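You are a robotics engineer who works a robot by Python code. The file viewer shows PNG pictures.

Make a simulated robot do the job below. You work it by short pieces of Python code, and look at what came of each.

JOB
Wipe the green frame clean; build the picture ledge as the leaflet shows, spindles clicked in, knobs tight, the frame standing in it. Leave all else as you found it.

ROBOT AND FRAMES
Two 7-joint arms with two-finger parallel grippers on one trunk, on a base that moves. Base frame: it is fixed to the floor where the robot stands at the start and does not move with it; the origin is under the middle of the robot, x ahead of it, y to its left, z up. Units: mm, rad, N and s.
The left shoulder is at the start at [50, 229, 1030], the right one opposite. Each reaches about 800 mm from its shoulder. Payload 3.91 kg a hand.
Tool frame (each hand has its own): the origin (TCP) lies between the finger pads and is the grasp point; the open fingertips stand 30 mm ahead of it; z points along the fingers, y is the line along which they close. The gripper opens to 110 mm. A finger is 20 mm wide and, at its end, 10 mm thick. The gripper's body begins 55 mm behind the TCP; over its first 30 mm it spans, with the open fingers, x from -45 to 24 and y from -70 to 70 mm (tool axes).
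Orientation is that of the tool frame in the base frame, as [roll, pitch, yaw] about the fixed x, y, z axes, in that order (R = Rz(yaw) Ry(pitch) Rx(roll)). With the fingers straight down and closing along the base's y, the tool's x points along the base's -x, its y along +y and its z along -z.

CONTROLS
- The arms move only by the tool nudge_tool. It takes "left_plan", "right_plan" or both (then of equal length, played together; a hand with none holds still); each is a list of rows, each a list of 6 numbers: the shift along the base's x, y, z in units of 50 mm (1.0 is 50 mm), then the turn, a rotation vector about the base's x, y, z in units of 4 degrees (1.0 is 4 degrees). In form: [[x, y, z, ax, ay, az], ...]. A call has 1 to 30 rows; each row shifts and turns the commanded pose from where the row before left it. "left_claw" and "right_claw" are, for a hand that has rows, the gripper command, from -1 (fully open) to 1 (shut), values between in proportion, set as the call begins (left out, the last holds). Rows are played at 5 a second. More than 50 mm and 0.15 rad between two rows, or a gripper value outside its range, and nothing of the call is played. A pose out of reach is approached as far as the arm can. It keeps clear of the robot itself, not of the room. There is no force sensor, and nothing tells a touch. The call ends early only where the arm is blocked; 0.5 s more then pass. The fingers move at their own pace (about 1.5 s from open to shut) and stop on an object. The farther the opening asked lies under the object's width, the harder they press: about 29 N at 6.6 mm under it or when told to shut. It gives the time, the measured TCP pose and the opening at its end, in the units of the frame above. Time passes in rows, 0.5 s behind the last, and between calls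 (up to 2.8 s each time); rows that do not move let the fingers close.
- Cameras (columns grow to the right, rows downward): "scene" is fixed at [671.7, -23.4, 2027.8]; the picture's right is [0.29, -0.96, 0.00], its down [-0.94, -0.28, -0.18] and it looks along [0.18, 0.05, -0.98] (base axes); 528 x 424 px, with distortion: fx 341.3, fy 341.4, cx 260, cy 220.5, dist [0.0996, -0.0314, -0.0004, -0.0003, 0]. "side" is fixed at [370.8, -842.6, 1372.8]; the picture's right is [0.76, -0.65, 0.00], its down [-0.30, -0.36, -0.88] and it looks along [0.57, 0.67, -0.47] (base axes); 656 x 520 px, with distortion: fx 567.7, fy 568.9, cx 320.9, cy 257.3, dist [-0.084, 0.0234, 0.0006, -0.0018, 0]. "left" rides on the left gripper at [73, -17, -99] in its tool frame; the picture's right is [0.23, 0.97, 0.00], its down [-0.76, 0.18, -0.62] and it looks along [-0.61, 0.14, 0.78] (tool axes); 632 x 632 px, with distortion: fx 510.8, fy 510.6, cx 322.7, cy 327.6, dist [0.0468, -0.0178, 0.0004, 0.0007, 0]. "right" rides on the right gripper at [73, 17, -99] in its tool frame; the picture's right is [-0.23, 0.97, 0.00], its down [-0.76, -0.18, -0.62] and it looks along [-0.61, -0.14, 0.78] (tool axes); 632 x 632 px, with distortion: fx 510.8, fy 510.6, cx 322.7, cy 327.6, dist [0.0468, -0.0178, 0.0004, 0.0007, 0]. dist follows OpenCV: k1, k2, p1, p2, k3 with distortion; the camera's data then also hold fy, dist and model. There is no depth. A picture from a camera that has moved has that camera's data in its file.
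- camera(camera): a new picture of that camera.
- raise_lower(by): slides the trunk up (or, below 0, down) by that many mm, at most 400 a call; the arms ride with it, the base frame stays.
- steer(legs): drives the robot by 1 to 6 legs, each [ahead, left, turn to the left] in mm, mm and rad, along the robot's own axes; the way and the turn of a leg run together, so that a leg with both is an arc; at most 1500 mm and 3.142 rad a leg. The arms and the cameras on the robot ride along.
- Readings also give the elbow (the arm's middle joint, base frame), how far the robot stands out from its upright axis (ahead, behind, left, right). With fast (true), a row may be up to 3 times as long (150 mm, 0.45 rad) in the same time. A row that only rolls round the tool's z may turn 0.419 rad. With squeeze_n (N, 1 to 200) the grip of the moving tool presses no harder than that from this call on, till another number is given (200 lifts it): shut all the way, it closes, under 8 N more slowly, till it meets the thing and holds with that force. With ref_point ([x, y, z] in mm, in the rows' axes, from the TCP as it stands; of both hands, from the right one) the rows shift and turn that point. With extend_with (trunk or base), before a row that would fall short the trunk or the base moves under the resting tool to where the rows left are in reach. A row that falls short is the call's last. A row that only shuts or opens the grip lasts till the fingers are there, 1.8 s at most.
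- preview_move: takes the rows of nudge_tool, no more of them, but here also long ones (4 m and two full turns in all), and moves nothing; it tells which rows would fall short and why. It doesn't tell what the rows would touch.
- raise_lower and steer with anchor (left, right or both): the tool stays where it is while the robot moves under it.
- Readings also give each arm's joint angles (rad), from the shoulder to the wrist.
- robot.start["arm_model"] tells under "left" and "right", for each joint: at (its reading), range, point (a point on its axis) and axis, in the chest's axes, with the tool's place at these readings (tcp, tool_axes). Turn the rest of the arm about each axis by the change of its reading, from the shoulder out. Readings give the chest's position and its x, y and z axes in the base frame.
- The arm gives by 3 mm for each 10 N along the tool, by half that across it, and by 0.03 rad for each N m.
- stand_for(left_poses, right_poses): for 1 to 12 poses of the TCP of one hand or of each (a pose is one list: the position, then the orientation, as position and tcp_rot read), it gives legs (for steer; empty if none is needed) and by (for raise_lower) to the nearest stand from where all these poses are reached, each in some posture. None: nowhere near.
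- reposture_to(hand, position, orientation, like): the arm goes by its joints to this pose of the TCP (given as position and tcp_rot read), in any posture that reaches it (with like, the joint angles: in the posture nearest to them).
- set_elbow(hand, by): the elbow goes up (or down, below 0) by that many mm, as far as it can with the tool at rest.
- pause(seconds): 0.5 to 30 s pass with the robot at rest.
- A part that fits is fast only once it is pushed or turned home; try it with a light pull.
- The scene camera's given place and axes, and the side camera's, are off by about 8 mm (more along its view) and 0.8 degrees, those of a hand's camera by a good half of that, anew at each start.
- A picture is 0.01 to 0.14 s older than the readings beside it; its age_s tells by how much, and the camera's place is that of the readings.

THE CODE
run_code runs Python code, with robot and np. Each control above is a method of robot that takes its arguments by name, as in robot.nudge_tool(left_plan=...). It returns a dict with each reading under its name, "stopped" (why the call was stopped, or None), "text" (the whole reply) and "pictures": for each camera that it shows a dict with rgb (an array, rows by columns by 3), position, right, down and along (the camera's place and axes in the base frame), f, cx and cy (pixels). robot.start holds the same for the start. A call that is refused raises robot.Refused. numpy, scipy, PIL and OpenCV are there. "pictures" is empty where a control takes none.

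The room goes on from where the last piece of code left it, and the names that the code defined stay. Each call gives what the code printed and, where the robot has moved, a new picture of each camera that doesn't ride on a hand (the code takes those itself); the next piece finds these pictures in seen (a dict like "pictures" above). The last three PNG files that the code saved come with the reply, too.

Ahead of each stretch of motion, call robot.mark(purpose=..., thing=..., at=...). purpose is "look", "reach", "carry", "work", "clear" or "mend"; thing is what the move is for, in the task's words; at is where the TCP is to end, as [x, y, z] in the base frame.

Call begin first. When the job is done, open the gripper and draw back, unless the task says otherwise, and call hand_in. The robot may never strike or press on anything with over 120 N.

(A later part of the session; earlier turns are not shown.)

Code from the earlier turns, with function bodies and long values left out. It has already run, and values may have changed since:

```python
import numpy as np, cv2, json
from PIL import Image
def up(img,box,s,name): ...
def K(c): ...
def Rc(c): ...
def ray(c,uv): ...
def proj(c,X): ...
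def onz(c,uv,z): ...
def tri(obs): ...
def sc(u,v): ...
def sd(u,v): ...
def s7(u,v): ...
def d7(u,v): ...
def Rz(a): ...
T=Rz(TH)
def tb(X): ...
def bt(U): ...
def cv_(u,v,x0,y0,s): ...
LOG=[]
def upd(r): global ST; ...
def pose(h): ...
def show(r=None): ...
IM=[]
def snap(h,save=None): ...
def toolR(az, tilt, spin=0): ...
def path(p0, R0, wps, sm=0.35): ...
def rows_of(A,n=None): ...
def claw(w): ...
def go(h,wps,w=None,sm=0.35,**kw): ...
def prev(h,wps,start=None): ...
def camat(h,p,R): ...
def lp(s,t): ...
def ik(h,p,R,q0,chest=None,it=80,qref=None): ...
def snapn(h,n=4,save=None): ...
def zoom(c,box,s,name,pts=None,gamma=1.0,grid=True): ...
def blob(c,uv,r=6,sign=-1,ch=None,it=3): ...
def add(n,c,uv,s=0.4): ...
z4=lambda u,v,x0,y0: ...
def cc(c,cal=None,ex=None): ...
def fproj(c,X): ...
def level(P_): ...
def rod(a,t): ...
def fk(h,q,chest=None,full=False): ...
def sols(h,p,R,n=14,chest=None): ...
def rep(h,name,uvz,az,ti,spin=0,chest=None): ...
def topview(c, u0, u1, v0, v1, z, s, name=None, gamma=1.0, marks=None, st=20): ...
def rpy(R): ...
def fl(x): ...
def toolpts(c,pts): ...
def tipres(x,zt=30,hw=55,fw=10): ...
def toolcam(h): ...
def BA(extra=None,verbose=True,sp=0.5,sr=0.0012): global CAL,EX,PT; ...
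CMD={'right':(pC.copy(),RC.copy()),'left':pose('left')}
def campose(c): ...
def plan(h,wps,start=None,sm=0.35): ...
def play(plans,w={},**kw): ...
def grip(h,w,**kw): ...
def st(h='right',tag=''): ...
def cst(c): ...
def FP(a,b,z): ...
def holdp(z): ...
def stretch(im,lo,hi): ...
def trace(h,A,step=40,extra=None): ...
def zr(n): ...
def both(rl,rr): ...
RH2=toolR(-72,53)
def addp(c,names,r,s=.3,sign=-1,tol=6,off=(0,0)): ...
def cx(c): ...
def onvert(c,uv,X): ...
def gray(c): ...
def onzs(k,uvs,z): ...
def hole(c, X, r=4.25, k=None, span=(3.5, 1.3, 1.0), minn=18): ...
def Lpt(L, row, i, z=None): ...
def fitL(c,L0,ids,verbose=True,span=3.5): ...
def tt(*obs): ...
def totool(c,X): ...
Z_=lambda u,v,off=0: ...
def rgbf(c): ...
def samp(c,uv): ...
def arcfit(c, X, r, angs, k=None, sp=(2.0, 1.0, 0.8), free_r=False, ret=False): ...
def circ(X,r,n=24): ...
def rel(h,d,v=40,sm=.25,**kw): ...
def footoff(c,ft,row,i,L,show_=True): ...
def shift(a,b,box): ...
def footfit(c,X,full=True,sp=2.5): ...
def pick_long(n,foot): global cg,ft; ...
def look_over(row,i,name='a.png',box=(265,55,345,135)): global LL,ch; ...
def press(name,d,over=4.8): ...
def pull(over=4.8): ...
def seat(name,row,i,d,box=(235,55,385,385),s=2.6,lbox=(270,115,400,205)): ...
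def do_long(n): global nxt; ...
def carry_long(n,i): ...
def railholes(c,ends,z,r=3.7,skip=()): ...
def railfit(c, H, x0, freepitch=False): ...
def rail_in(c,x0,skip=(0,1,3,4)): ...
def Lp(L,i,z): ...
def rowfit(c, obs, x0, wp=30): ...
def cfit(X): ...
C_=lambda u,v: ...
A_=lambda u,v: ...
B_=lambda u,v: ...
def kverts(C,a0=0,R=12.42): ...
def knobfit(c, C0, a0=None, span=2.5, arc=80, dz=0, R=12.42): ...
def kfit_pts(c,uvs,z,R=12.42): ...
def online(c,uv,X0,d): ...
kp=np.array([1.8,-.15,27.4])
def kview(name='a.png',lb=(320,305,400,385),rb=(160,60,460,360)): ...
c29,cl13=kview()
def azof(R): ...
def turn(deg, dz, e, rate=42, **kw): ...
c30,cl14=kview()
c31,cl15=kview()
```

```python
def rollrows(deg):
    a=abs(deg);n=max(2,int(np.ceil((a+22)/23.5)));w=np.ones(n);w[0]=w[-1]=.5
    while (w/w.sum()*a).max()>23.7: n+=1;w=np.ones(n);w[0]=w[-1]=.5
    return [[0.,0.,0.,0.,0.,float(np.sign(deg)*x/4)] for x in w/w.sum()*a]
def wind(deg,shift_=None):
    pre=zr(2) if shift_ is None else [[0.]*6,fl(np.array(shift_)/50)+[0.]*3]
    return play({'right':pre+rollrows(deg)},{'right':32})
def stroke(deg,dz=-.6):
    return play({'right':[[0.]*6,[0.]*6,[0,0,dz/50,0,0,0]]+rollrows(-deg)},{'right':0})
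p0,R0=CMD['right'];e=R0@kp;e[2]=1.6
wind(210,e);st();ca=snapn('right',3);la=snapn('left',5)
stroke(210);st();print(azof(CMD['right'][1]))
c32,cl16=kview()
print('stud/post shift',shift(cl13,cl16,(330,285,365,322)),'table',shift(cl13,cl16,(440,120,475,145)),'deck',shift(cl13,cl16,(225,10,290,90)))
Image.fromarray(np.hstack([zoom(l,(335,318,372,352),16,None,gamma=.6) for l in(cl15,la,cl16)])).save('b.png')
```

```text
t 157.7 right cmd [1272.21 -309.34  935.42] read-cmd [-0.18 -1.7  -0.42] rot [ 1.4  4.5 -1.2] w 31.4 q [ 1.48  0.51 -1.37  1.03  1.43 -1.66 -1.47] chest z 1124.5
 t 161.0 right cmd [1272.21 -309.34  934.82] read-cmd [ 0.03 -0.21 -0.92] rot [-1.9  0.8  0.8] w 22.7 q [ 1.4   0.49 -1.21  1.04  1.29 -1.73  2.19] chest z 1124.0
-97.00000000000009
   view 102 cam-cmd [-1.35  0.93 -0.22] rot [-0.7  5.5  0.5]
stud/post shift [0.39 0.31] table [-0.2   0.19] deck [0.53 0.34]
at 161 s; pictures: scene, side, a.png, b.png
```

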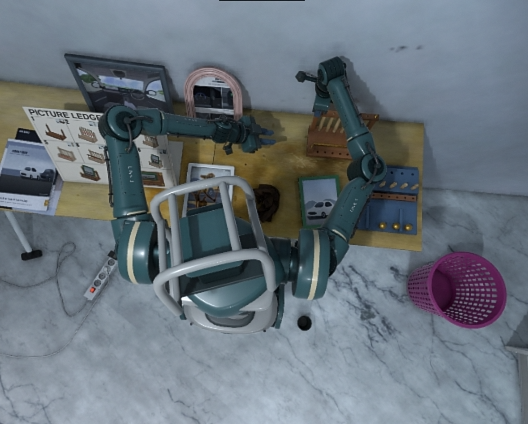

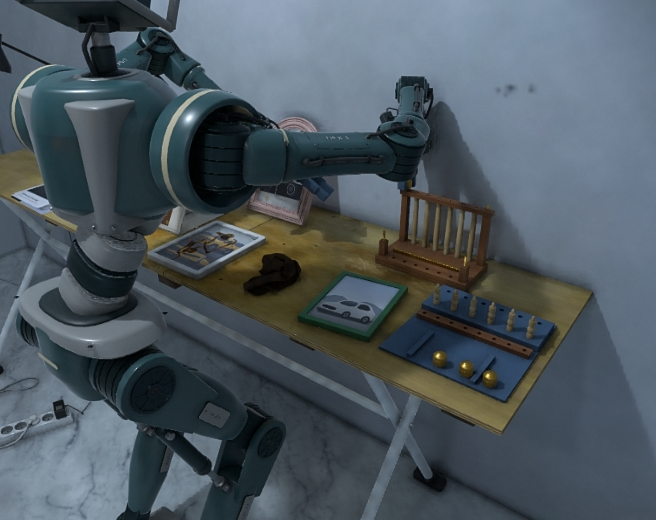

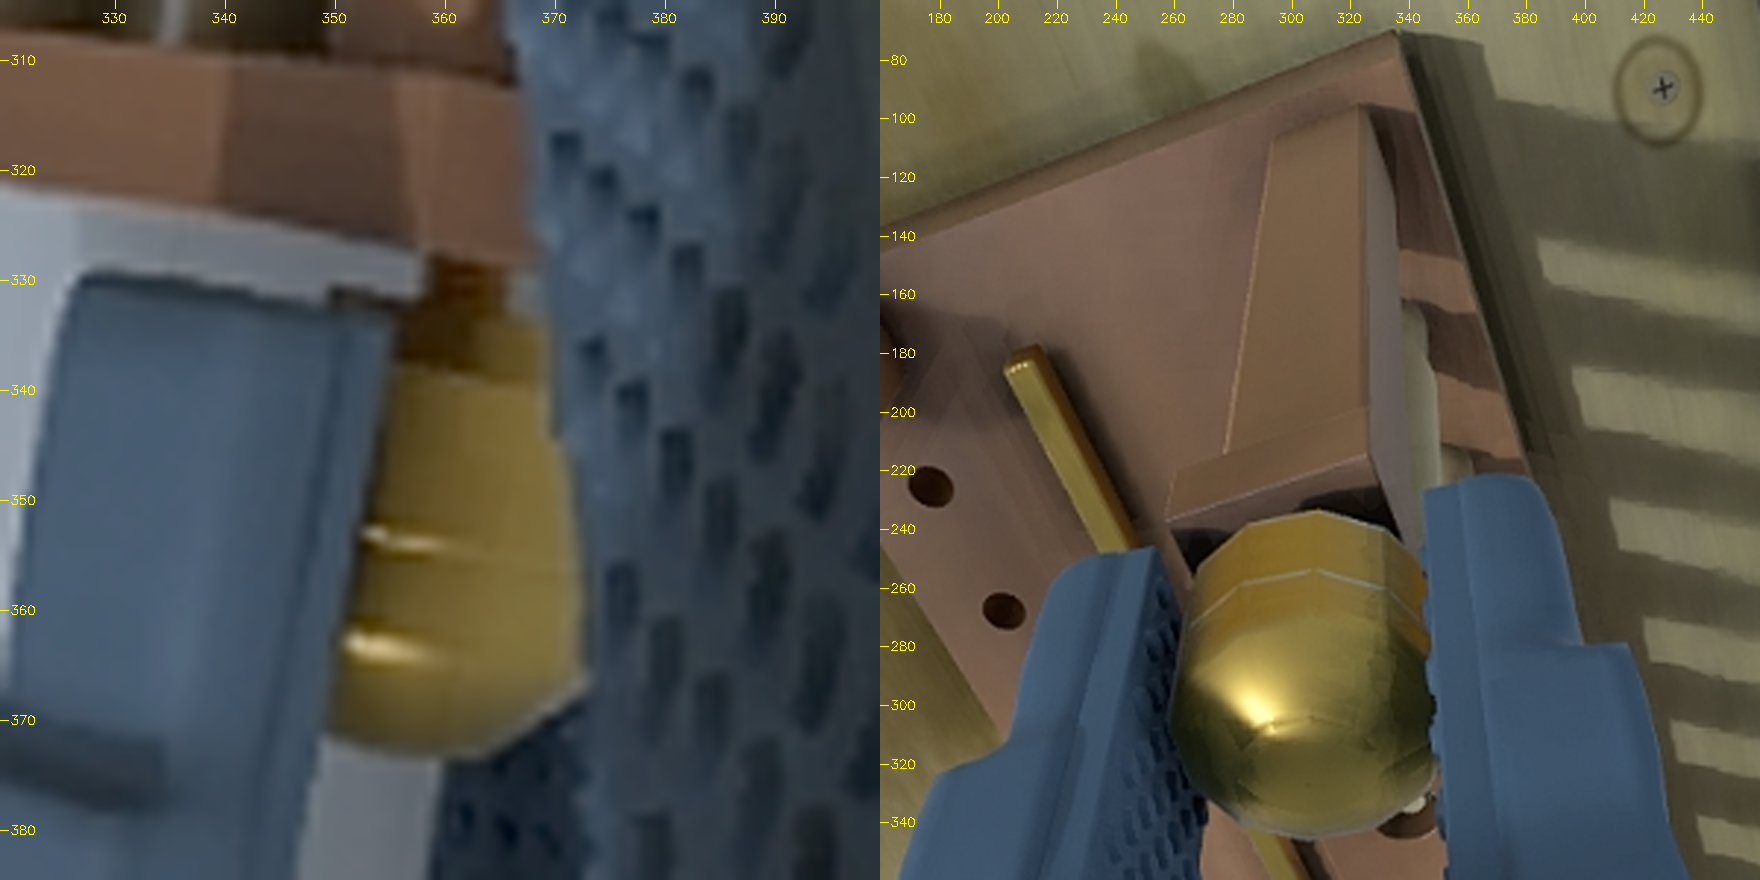

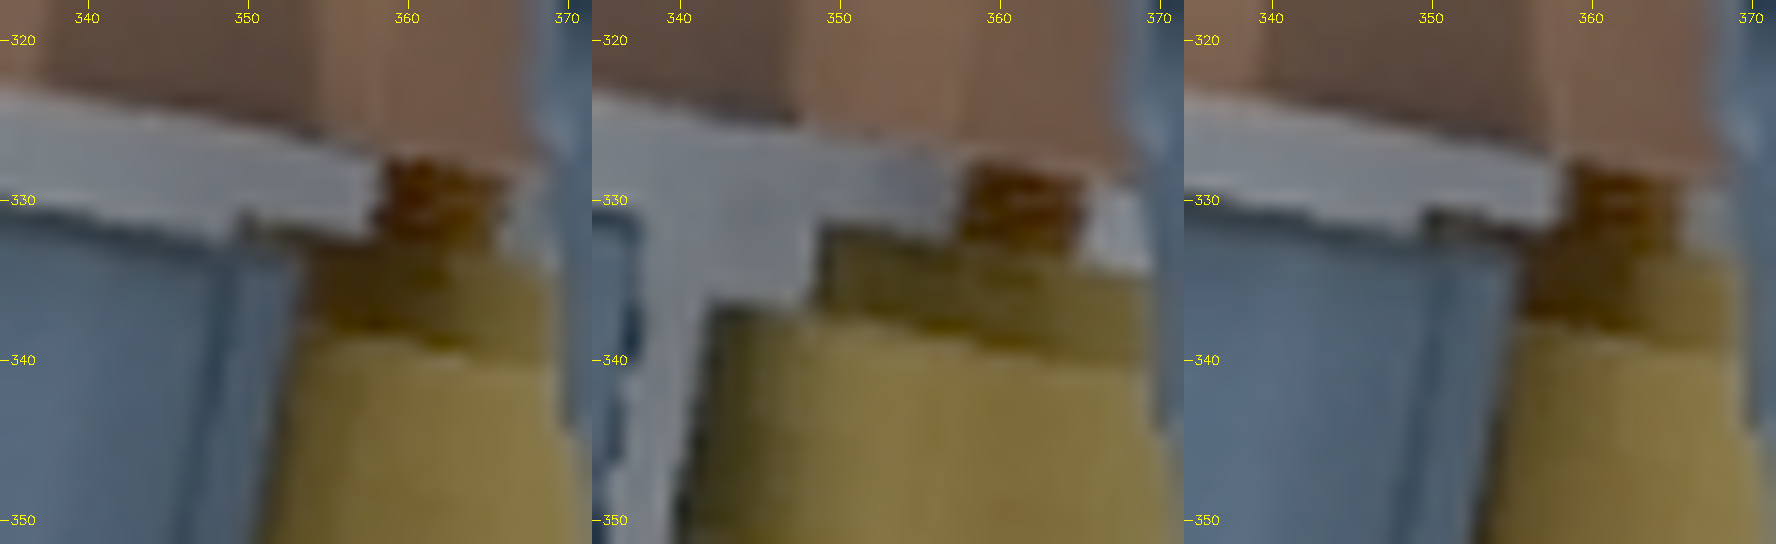

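```python
ls=[]
for i in range(4):
    wind(210,[0,0,.6]);stroke(210);st()
    ls.append(snapn('left',5));print('   deck',shift(cl13,ls[-1],(225,10,290,90)),'post',shift(cl13,ls[-1],(330,285,365,322)))
Image.fromarray(np.hstack([zoom(l,(338,318,372,352),14,None,gamma=.6) for l in ls])).save('b.png')
c33=snapn('right',3,'a.png')
```

```text
t 167.3 right cmd [1272.21 -309.34  934.82] read-cmd [ 0.28 -0.46 -1.72] rot [-0.2 -1.6 -5.2] w 23.1 q [ 1.39  0.5  -1.2   1.04  1.28 -1.74  2.19] chest z 1123.6
   deck [0.22 0.36] post [0.27 0.35]
 t 173.7 right cmd [1272.21 -309.34  934.82] read-cmd [-0.08  0.73 -0.12] rot [-0.9  0.7 -4.2] w 22.6 q [ 1.4   0.5  -1.22  1.04  1.3  -1.73  2.19] chest z 1122.3
   deck [-0.    0.07] post [0.23 0.12]
 t 180.0 right cmd [1272.21 -309.34  934.82] read-cmd [ 0.39  0.53 -0.32] rot [-2.1 -0.3 -1.2] w 22.4 q [ 1.41  0.5  -1.23  1.04  1.31 -1.72  2.19] chest z 1121.6
   deck [ 0.62 -0.12] post [0.68 0.15]
 t 186.4 right cmd [1272.21 -309.34  934.82] read-cmd [ 0.43  0.73 -0.42] rot [-0.8  1.7 -1.2] w 23.1 q [ 1.41  0.5  -1.23  1.04  1.32 -1.72  2.19] chest z 1122.2
   deck [0.3  0.32] post [0.32 0.38]
at 186 s; pictures: scene, side, b.png, a.png
```

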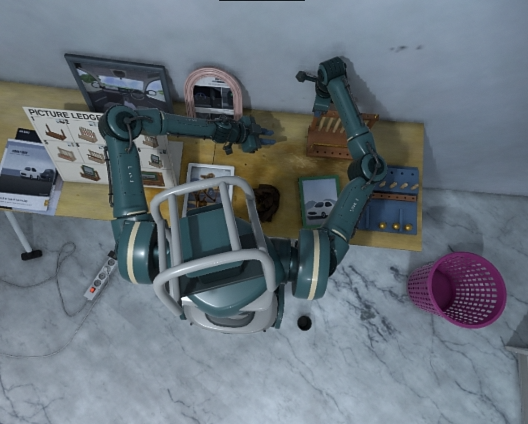

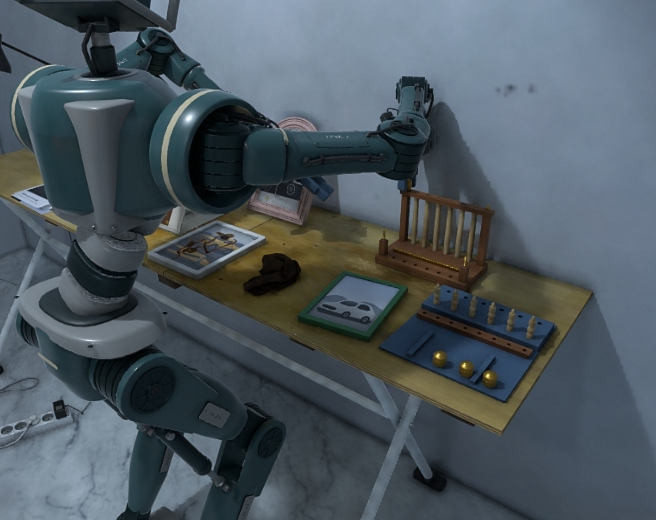

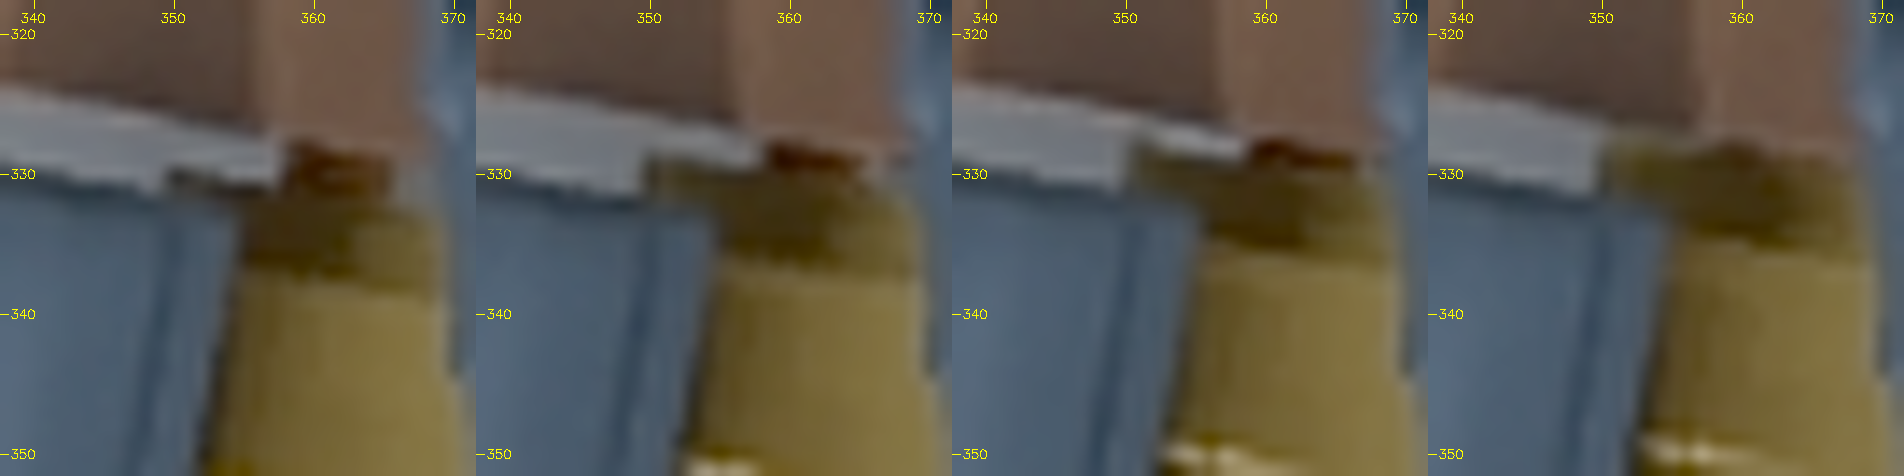

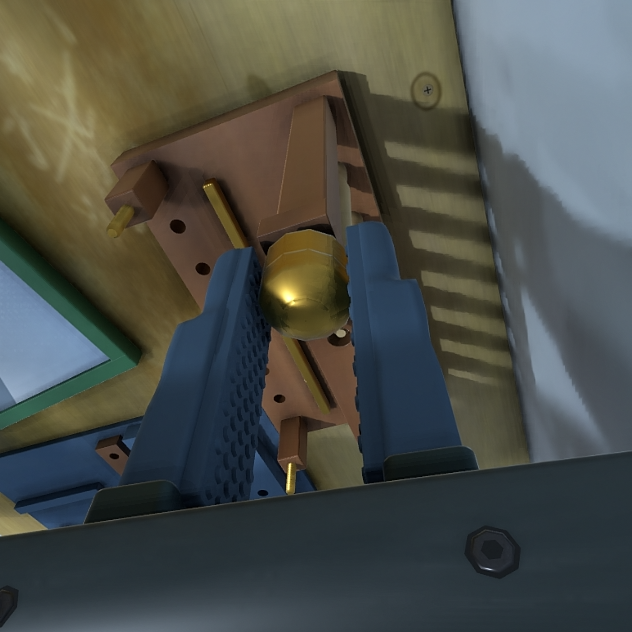

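```python
def holdL(z,u=1228,v=-309): return bt([u,v,z])-RH2@np.array([10,0,30.])
wl=[(holdL(805,1222,-285),None,150),(holdL(785),None,90),(holdL(765.3),None,40)]
A=plan('left',wl);trace('left',A,60)
rl,rr=both(rows_of(A),[[0.]*6,[0,0,.6/50,0,0,0]]+rollrows(210))
txt=robot.preview_move(left_plan=rl,right_plan=rr)['text'];print(txt)
if txt.startswith('every'):
    robot.mark(purpose='reach',thing='picture ledge (hold it still)',at=fl(wl[-1][0]))
    play({'left':rl,'right':rr},{'left':14,'right':32});st('left');st()
    lh=snapn('left',4);cst(lh);c34=snapn('right',4)
    Image.fromarray(np.hstack([zoom(lh,(0,0,632,632),1.4,None,gamma=.7,grid=False),zoom(c34,(0,0,632,632),1.4,None,gamma=.8,grid=False)])).save('a.png')
```

```text
[1165. -140.  900.] [ 1.85  0.27 -2.3   1.69  0.71  0.02  1.09] 0.0 elb [1020.  225. 1193.] wr [1118.    4. 1014.] cam [1121.   -4.  889.]
[1186. -193.  871.] [ 1.76  0.08 -2.3   1.46  0.74  0.06  1.12] 0.0 elb [1033.  166. 1167.] wr [1140.  -49.  986.] cam [1142.  -57.  860.]
[1215. -265.  832.] [ 1.64 -0.24 -2.47  1.03  0.8   0.22  1.26] 0.1 elb [1024.   69. 1128.] wr [1168. -121.  946.] cam [1171. -129.  821.]
[1222. -292.  802.] [ 1.51 -0.36 -2.55  0.77  0.67  0.29  1.44] 0.0 elb [1010.   36. 1087.] wr [1175. -148.  916.] cam [1178. -156.  791.]
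[1222. -292.  791.] [ 1.47 -0.37 -2.55  0.73  0.64  0.3   1.45] 0.0 elb [1008.   34. 1076.] wr [1175. -148.  906.] cam [1178. -156.  780.]
every row is in reach
 t 189.6 left cmd [1222.46 -291.94  791.34] read-cmd [-0.38  0.97  5.76] rot [-14.7   3.1  -3.7] w 13.9 q [ 1.46 -0.35 -2.5   0.72  0.54  0.3   1.5 ] chest z 1123.8
 t 189.6 right cmd [1272.21 -309.34  935.42] read-cmd [ 0.02  1.22 -0.32] rot [ 0.1 -2.8 -5.2] w 32.0 q [ 1.47  0.52 -1.36  1.04  1.42 -1.66 -1.46] chest z 1123.8
   view 109 cam-cmd [-1.06 -0.87  5.86] rot [-11.9   2.3  -0.3]
at 190 s; pictures: scene, side, a.png
```

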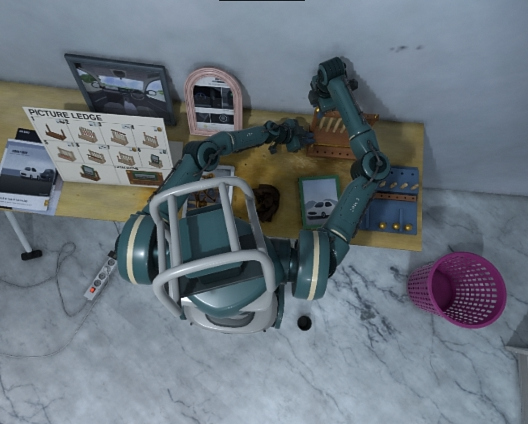

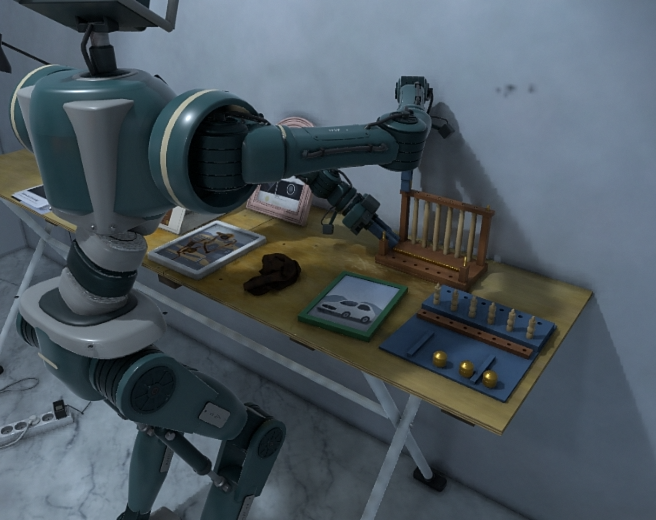

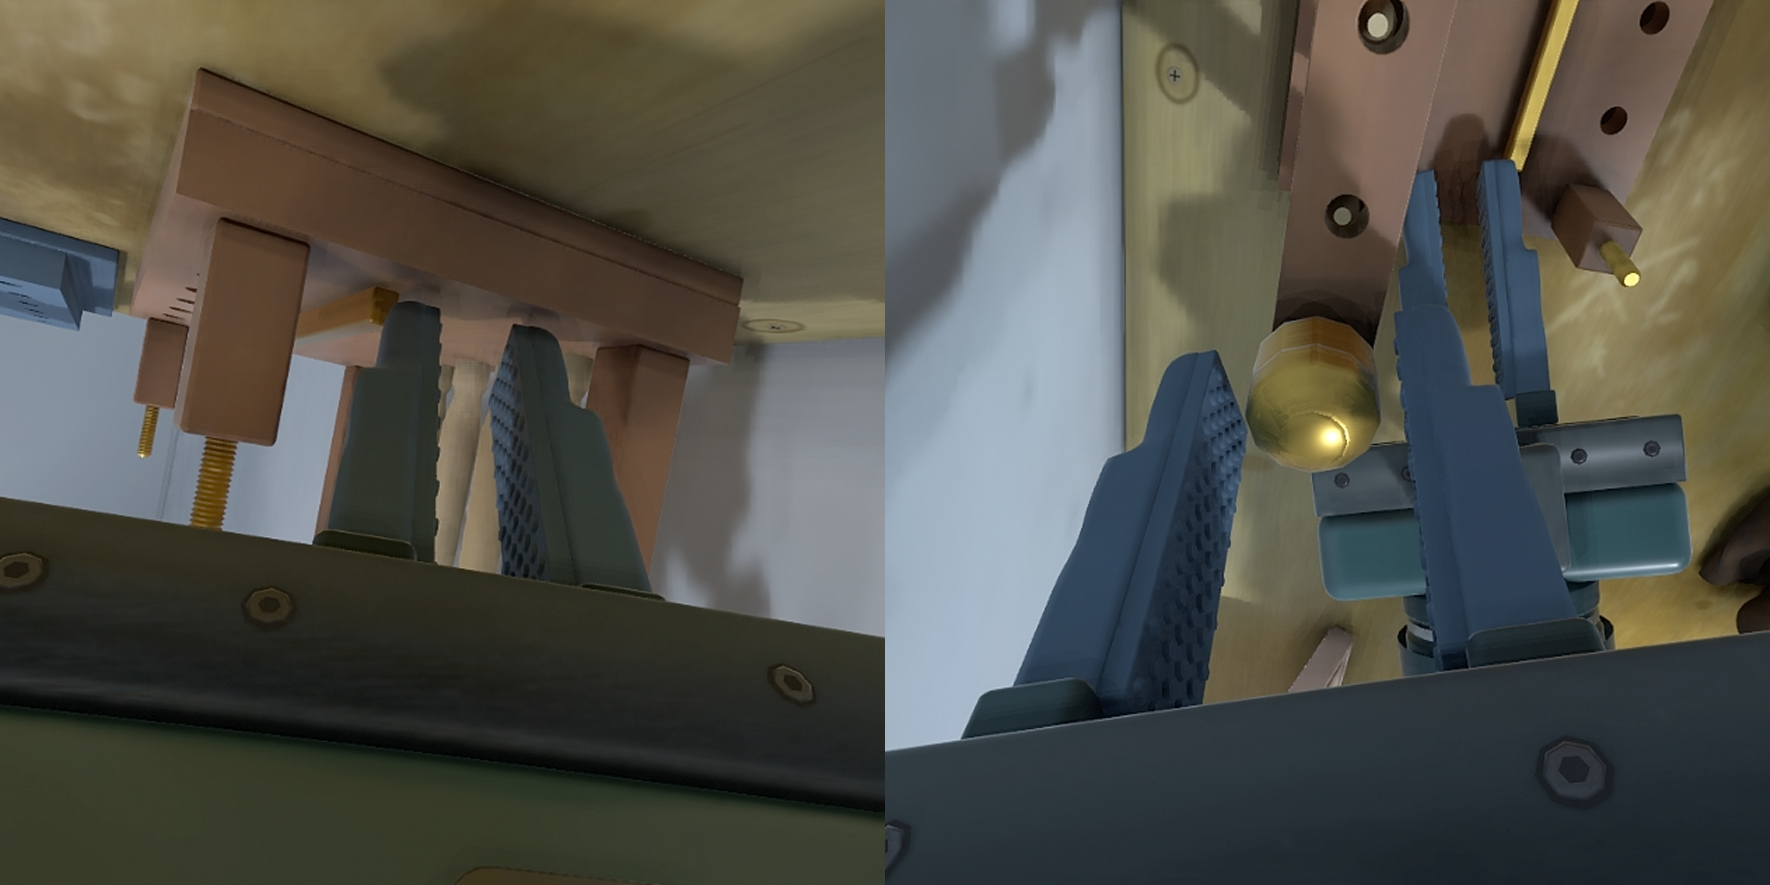

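```python
import inspect
b0=snapn('right',4,'b0.png');l0=snapn('left',3,'l0.png');st('right');st('left')
robot.mark(purpose='work',thing='back left knob',at=fl(CMD['right'][0]))
r=stroke(210);st('right');st('left')
b1=snapn('right',4,'b1.png');l1=snapn('left',3)
```

```text
t 189.6 right cmd [1272.21 -309.34  935.42] read-cmd [ 0.02  1.22 -0.32] rot [ 0.1 -2.8 -5.2] w 32.0 q [ 1.47  0.52 -1.36  1.04  1.42 -1.66 -1.46] chest z 1123.8
 t 189.6 left cmd [1222.46 -291.94  791.34] read-cmd [-0.38  0.97  5.76] rot [-14.7   3.1  -3.7] w 13.9 q [ 1.46 -0.35 -2.5   0.72  0.54  0.3   1.5 ] chest z 1123.8
 t 193.1 right cmd [1272.21 -309.34  934.82] read-cmd [-0.08  1.24 -0.62] rot [ 0.9 -0.7  3.8] w 23.3 q [ 1.4   0.5  -1.21  1.04  1.3  -1.73  2.18] chest z 1123.7
 t 193.1 left cmd [1222.46 -291.94  791.34] read-cmd [ 1.12 -0.16  5.56] rot [-10.3   2.6   0.8] w 13.8 q [ 1.46 -0.35 -2.49  0.72  0.54  0.3   1.5 ] chest z 1123.7
at 193 s; pictures: scene, side, b0.png, l0.png, b1.png
```

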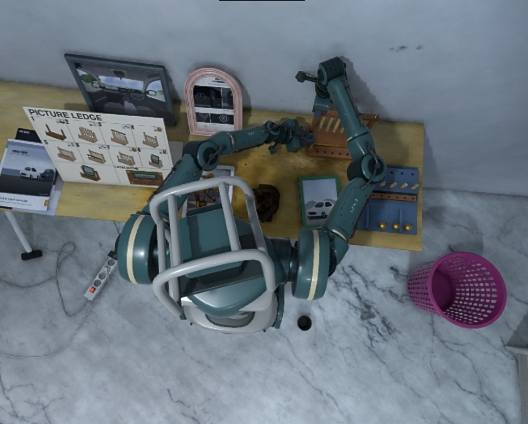

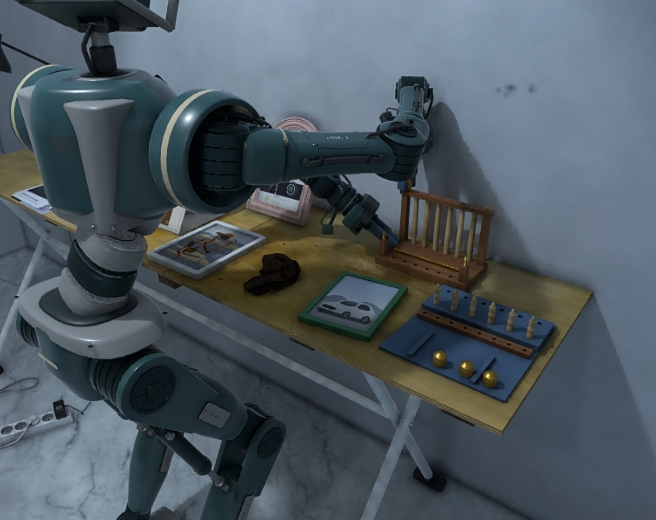

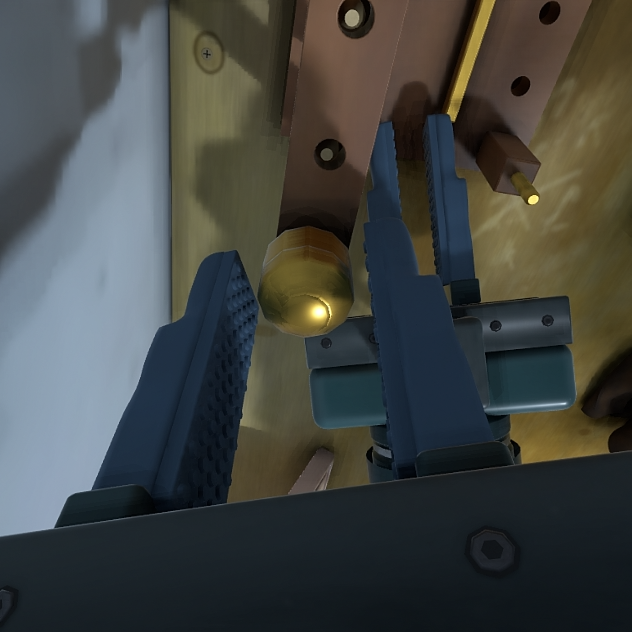

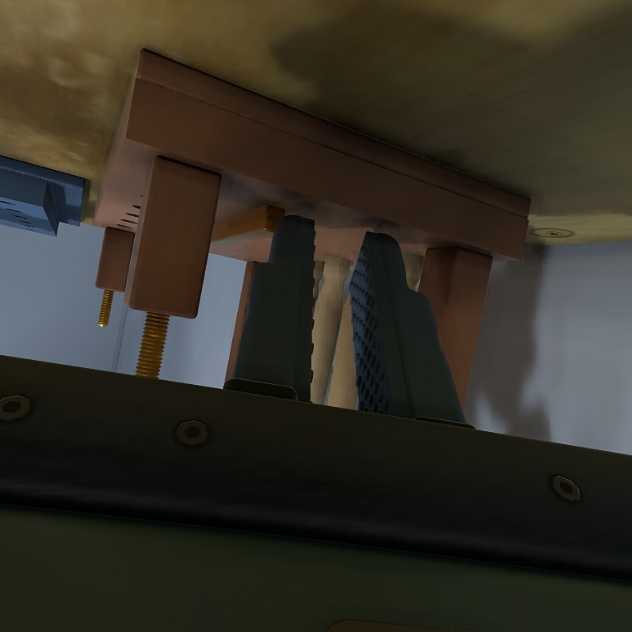

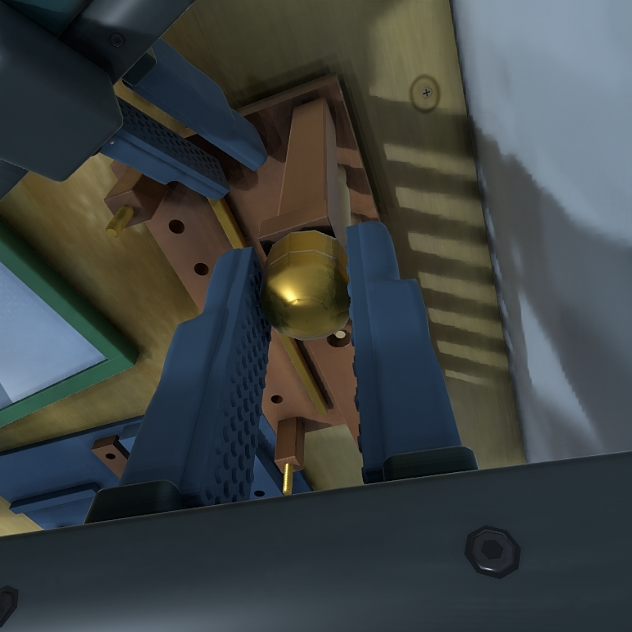

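```python
print(len(IM))
for i in range(len(IM)-14,len(IM)):
    c=IM[i];print(i,c['cam'],c.get('w'),None if 'R' not in c else round(azof(c['R']),1),None if 'tcp' not in c else tb(c['tcp']))
ims=[c for c in IM[-20:] if c['cam']=='right'][-4:]
Image.fromarray(np.hstack([zoom(c,(240,200,380,350),3.4,None,gamma=.7,grid=False) for c in ims])).save('a.png')
Image.fromarray(np.hstack([zoom(c,(60,30,600,420),1.7,None,gamma=.7,grid=False) for c in (l0,l1)])).save('b.png')
print(LOG[-1][1])
```

```text
115
101 left 23.7 -71.9 [1163.33 -139.47  899.7 ]
102 right 22.7 -97.0 [1272.24 -309.55  933.9 ]
103 left 23.7 -71.9 [1163.45 -139.39  899.6 ]
104 left 23.7 -71.9 [1163.43 -139.49  899.5 ]
105 left 23.7 -71.9 [1163.43 -139.49  899.7 ]
106 left 23.7 -71.9 [1163.45 -139.39  899.8 ]
107 left 23.7 -71.9 [1163.47 -139.29  899.6 ]
108 right 23.1 -97.1 [1272.64 -308.61  934.4 ]
109 left 13.9 -71.6 [1222.07 -290.96  797.1 ]
110 right 32.0 112.7 [1272.23 -308.11  935.1 ]
111 right 32.0 112.7 [1272.23 -308.11  935.1 ]
112 left 13.9 -71.6 [1222.07 -290.96  797.1 ]
113 right 23.3 -96.8 [1272.14 -308.09  934.2 ]
114 left 13.8 -71.5 [1223.57 -292.09  796.9 ]
time_s: 193.1
left_position: [1257.4, -37.4, 796.9]
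left_tcp_rot: [-3.132, 0.934, 2.098]
left_width: 13.8
left_joint angles: [1.457, -0.347, -2.492, 0.719, 0.539, 0.298, 1.499]
left_elbow: [977.4, 242.0, 1075.1]
right_position: [1308.2, -43.2, 934.2]
right_tcp_rot: [3.141, -0.001, 1.657]
right_width: 23.3
right_joint angles: [1.4, 0.496, -1.213, 1.038, 1.299, -1.726, 2.18]
right_elbow: [1071.2, -218.9, 1083.7]
right joints allow a turn about the tool's z of: [0.873, -5.061]
trunk travel left (down, up): [-344.0, 159.0]
robot x, y, heading: [675.1, 68.7, 0.201]
stands out: [657.0, 295.0, 295.0, 429.0]
chest position: [673.8, 67.2, 1123.7]
chest axes: [[0.9796, 0.2012, 0.0008], [-0.2012, 0.9796, -0.0006], [-0.0009, 0.0004, 1.0]]
at 193 s; pictures: a.png, b.png
```

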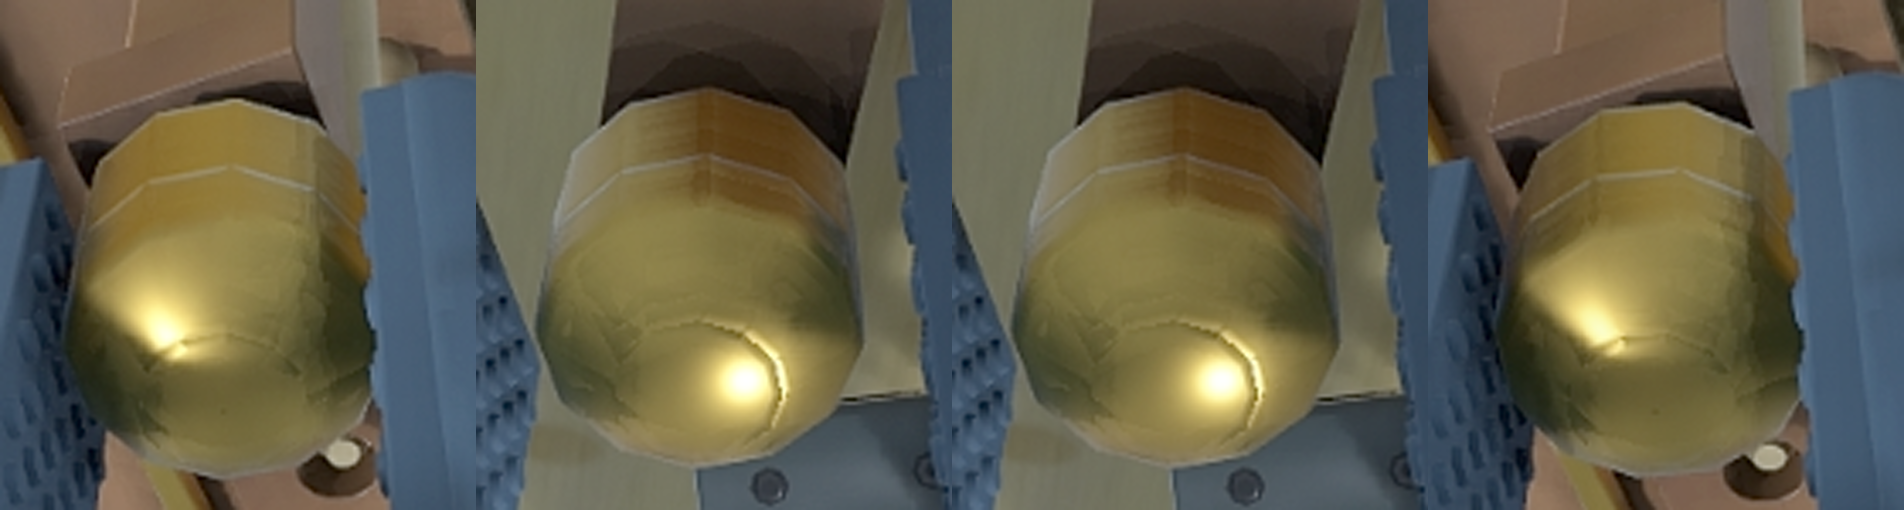

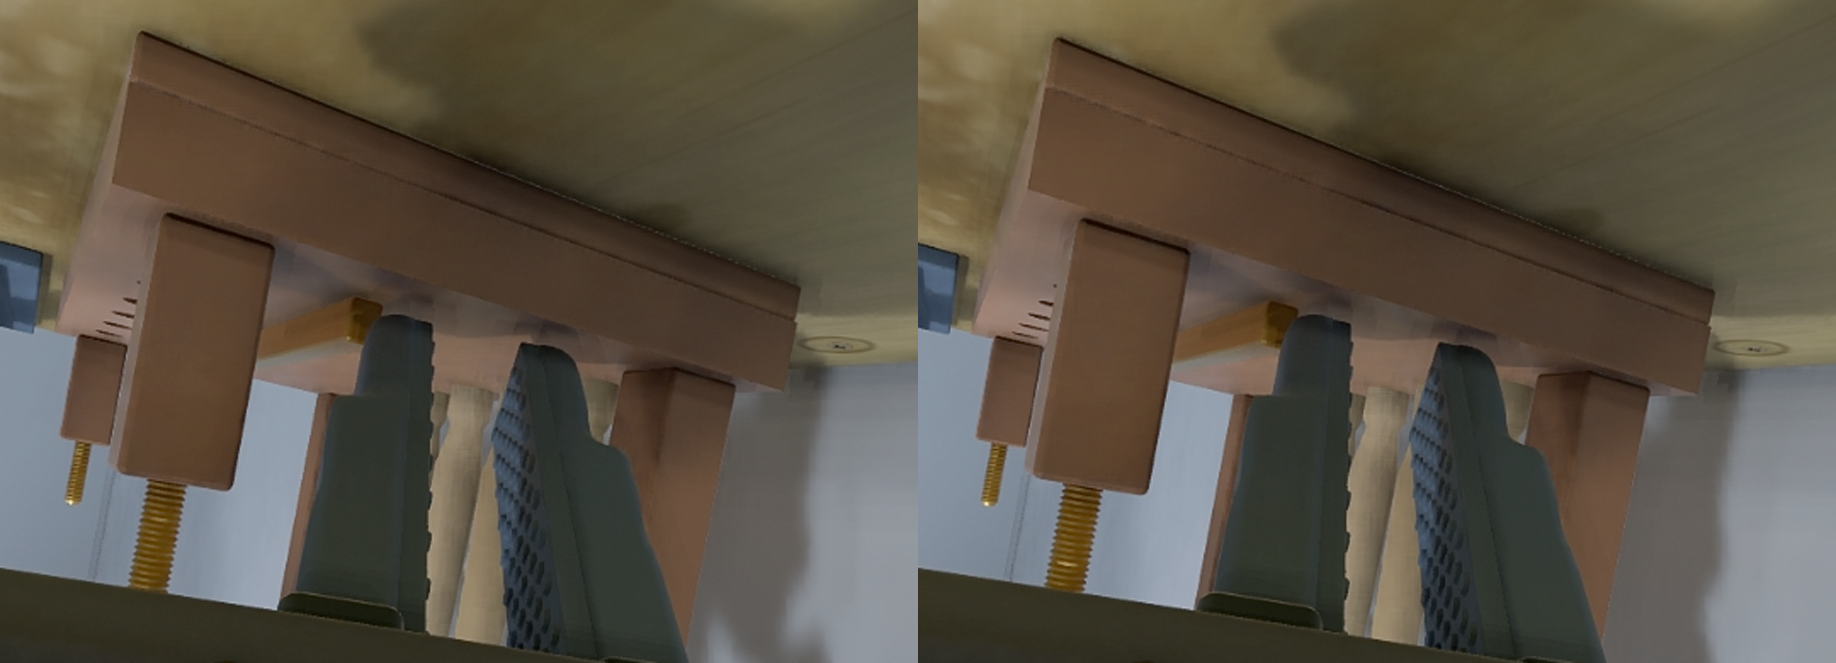

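```python
r=wind(210,[0,0,.3]);st('right')
b2=snapn('right',4)
r=stroke(210,-.3);st('right');st('left')
b3=snapn('right',4,'b3.png');l2=snapn('left',3)
Image.fromarray(np.hstack([zoom(c,(240,200,380,350),3.4,None,gamma=.7,grid=False) for c in (b0,b1,b2,b3)])).save('a.png')
Image.fromarray(np.hstack([zoom(c,(60,30,600,420),1.7,None,gamma=.7,grid=False) for c in (l1,l2)])).save('b.png')
```

```text
t 196.2 right cmd [1272.21 -309.34  935.12] read-cmd [ 0.21  0.67 -1.02] rot [ 3.6 -3.4  4.8] w 32.1 q [ 1.46  0.51 -1.35  1.04  1.4  -1.66 -1.48] chest z 1127.7
 t 199.7 right cmd [1272.21 -309.34  934.82] read-cmd [ 0.04  0.81 -0.82] rot [-1.3 -2.5  6.8] w 23.1 q [ 1.39  0.5  -1.2   1.04  1.29 -1.73  2.18] chest z 1125.2
 t 199.7 left cmd [1222.46 -291.94  791.34] read-cmd [1.26 0.02 5.06] rot [-12.    1.5  -0.4] w 14.0 q [ 1.45 -0.35 -2.5   0.71  0.54  0.3   1.5 ] chest z 1125.2
at 200 s; pictures: scene, side, b3.png, a.png, b.png
```

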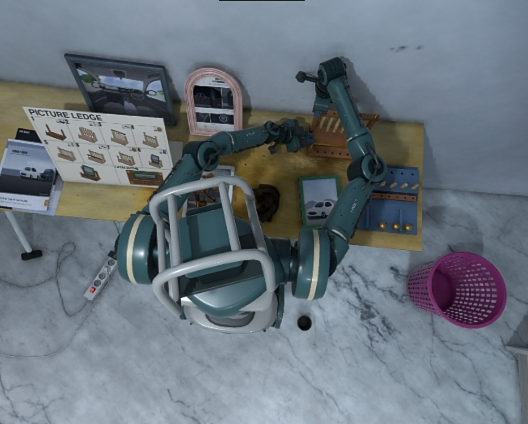

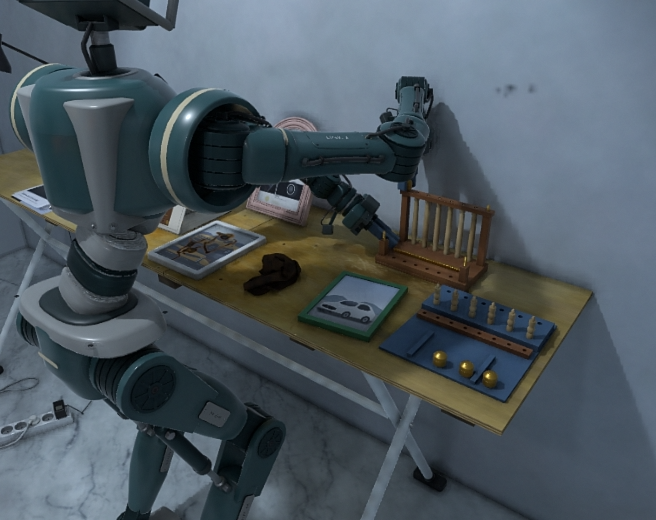

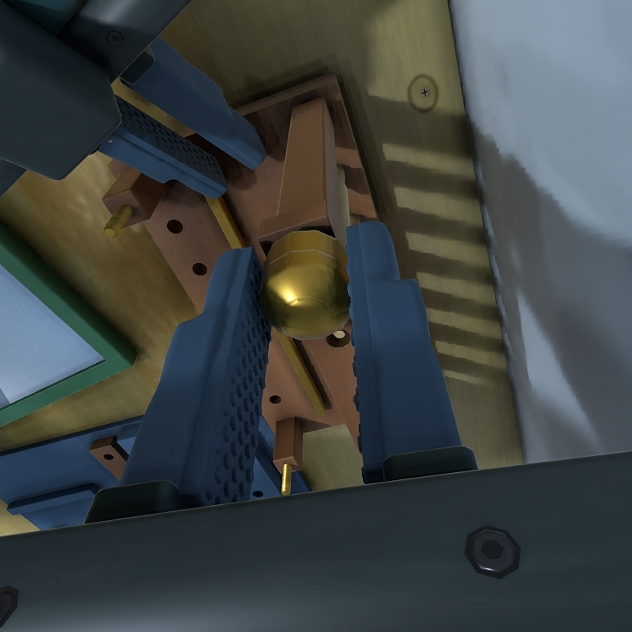

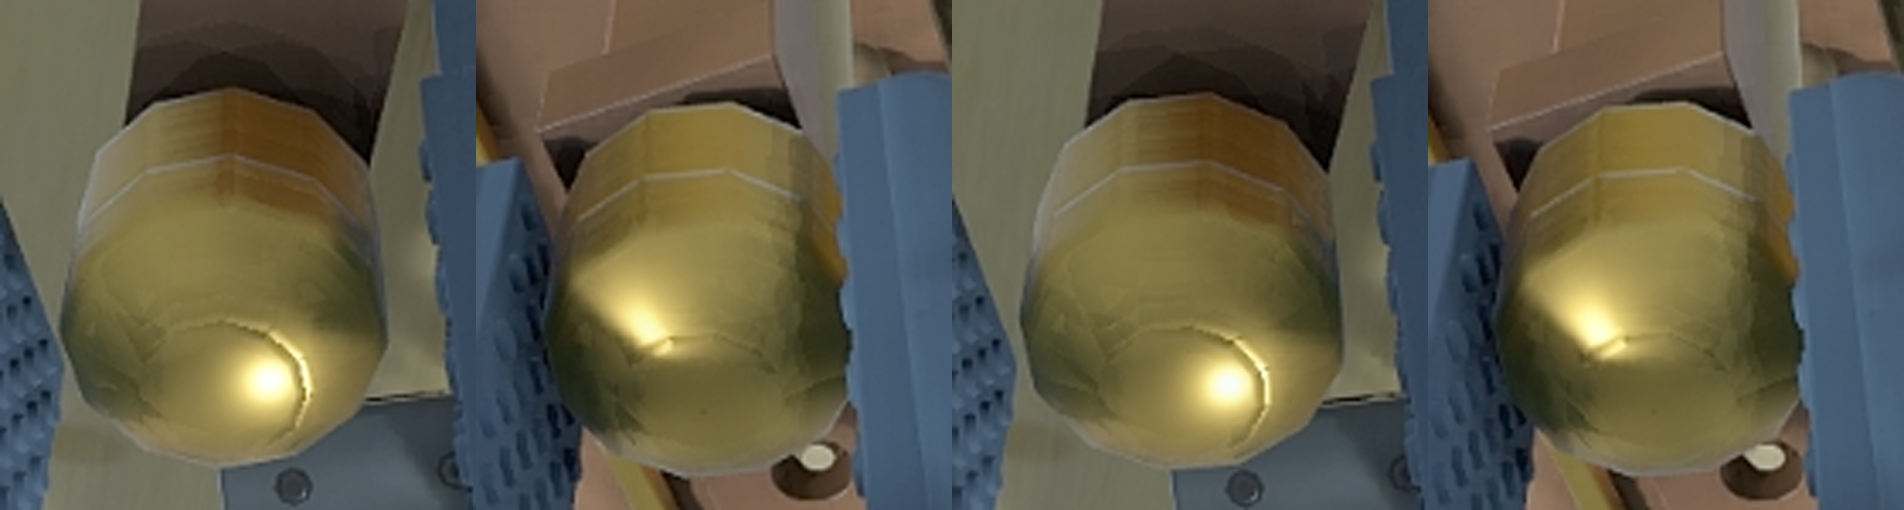

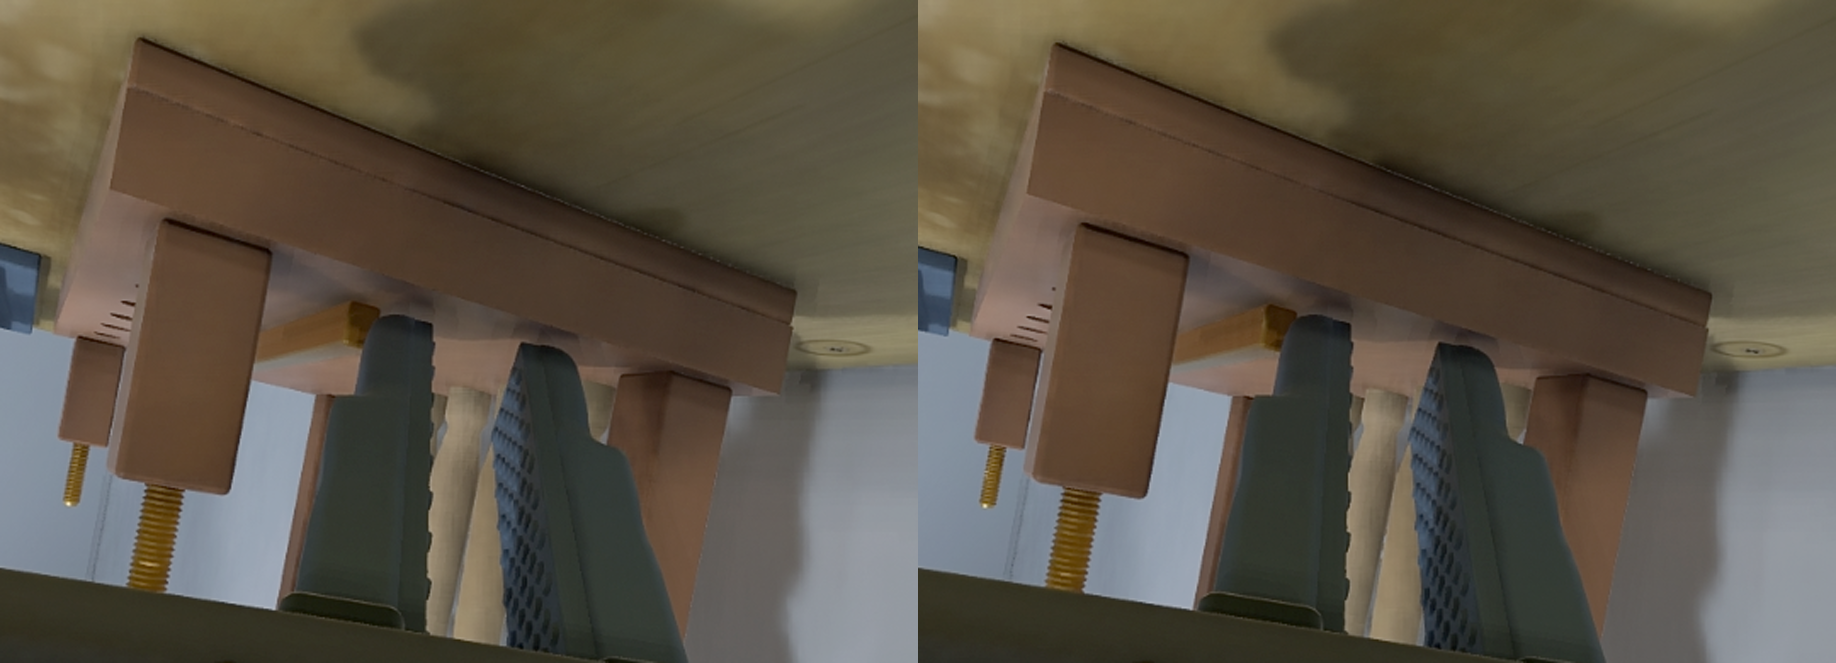

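```python
import re
for i,c in enumerate(IM):
    if i>=94 and c['cam']=='right': print(i,c['w'],round(azof(c['R']),2),tb(c['tcp']),c['q'])
def reg(a,b,box):
    x0,y0,x1,y1=box
    A=cv2.cvtColor(a['rgb'],cv2.COLOR_RGB2GRAY).astype(np.float32);B=cv2.cvtColor(b['rgb'],cv2.COLOR_RGB2GRAY).astype(np.float32)
    s=8;t=cv2.resize(A[y0:y1,x0:x1],None,fx=s,fy=s,interpolation=cv2.INTER_CUBIC);I=cv2.resize(B[y0-8:y1+8,x0-8:x1+8],None,fx=s,fy=s,interpolation=cv2.INTER_CUBIC)
    m=cv2.matchTemplate(I,t,cv2.TM_CCOEFF_NORMED);_,v,_,l=cv2.minMaxLoc(m);return np.array(l)/s-8,round(v,3)
L=[c for c in IM[94:] if c['cam']=='right' and abs(azof(c['R'])+97)<2]
for c in L:
    a=reg(b3,c,(255,205,335,228));k=reg(b3,c,(275,290,335,342));h=reg(b3,c,(330,335,352,350))
    print(c['id'],c['w'],'rail',a,'knob',k,'diff',k[0]-a[0])
Image.fromarray(np.hstack([zoom(c,(250,200,360,350),4,None,gamma=.7,grid=False) for c in L[-4:]])).save('a.png')
```

```text
94 22.7 117.8 [1270.11 -308.49  934.7 ] [1.478, 0.518, -1.377, 1.052, 1.428, -1.656, -1.538]
96 22.7 28.19 [1273.9  -308.46  934.8 ] [1.436, 0.503, -1.292, 1.037, 1.356, -1.693, 0.01]
98 22.7 -96.9 [1272.88 -311.41  934.7 ] [1.395, 0.496, -1.203, 1.037, 1.292, -1.735, 2.18]
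100 31.4 112.93 [1272.04 -311.03  935.  ] [1.477, 0.511, -1.372, 1.031, 1.426, -1.66, -1.468]
102 22.7 -96.96 [1272.24 -309.55  933.9 ] [1.398, 0.494, -1.21, 1.04, 1.295, -1.733, 2.187]
108 23.1 -97.07 [1272.64 -308.61  934.4 ] [1.41, 0.497, -1.234, 1.038, 1.316, -1.721, 2.19]
110 32.0 112.7 [1272.23 -308.11  935.1 ] [1.471, 0.515, -1.365, 1.04, 1.417, -1.66, -1.461]
111 32.0 112.7 [1272.23 -308.11  935.1 ] [1.471, 0.515, -1.365, 1.04, 1.417, -1.66, -1.461]
113 23.3 -96.78 [1272.14 -308.09  934.2 ] [1.4, 0.496, -1.213, 1.038, 1.299, -1.726, 2.18]
115 32.1 113.27 [1272.43 -308.66  934.1 ] [1.456, 0.513, -1.346, 1.037, 1.401, -1.66, -1.475]
116 23.1 -96.61 [1272.25 -308.53  934.  ] [1.389, 0.496, -1.201, 1.044, 1.286, -1.726, 2.178]
98 22.7 rail (array([-1.88, -8.  ]), 0.86) knob (array([-3.88,  4.  ]), 0.932) diff [-2. 12.]
102 22.7 rail (array([ 0.  , -0.38]), 0.904) knob (array([0.25, 5.5 ]), 0.969) diff [0.25 5.88]
108 23.1 rail (array([-0.25, -1.25]), 0.942) knob (array([-0.75,  0.5 ]), 0.979) diff [-0.5   1.75]
113 23.3 rail (array([0.5 , 0.25]), 0.981) knob (array([ 0.75, -0.25]), 0.992) diff [ 0.25 -0.5 ]
116 23.1 rail (array([0., 0.]), 1.0) knob (array([0., 0.]), 1.0) diff [0. 0.]
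at 200 s; pictures: a.png
```

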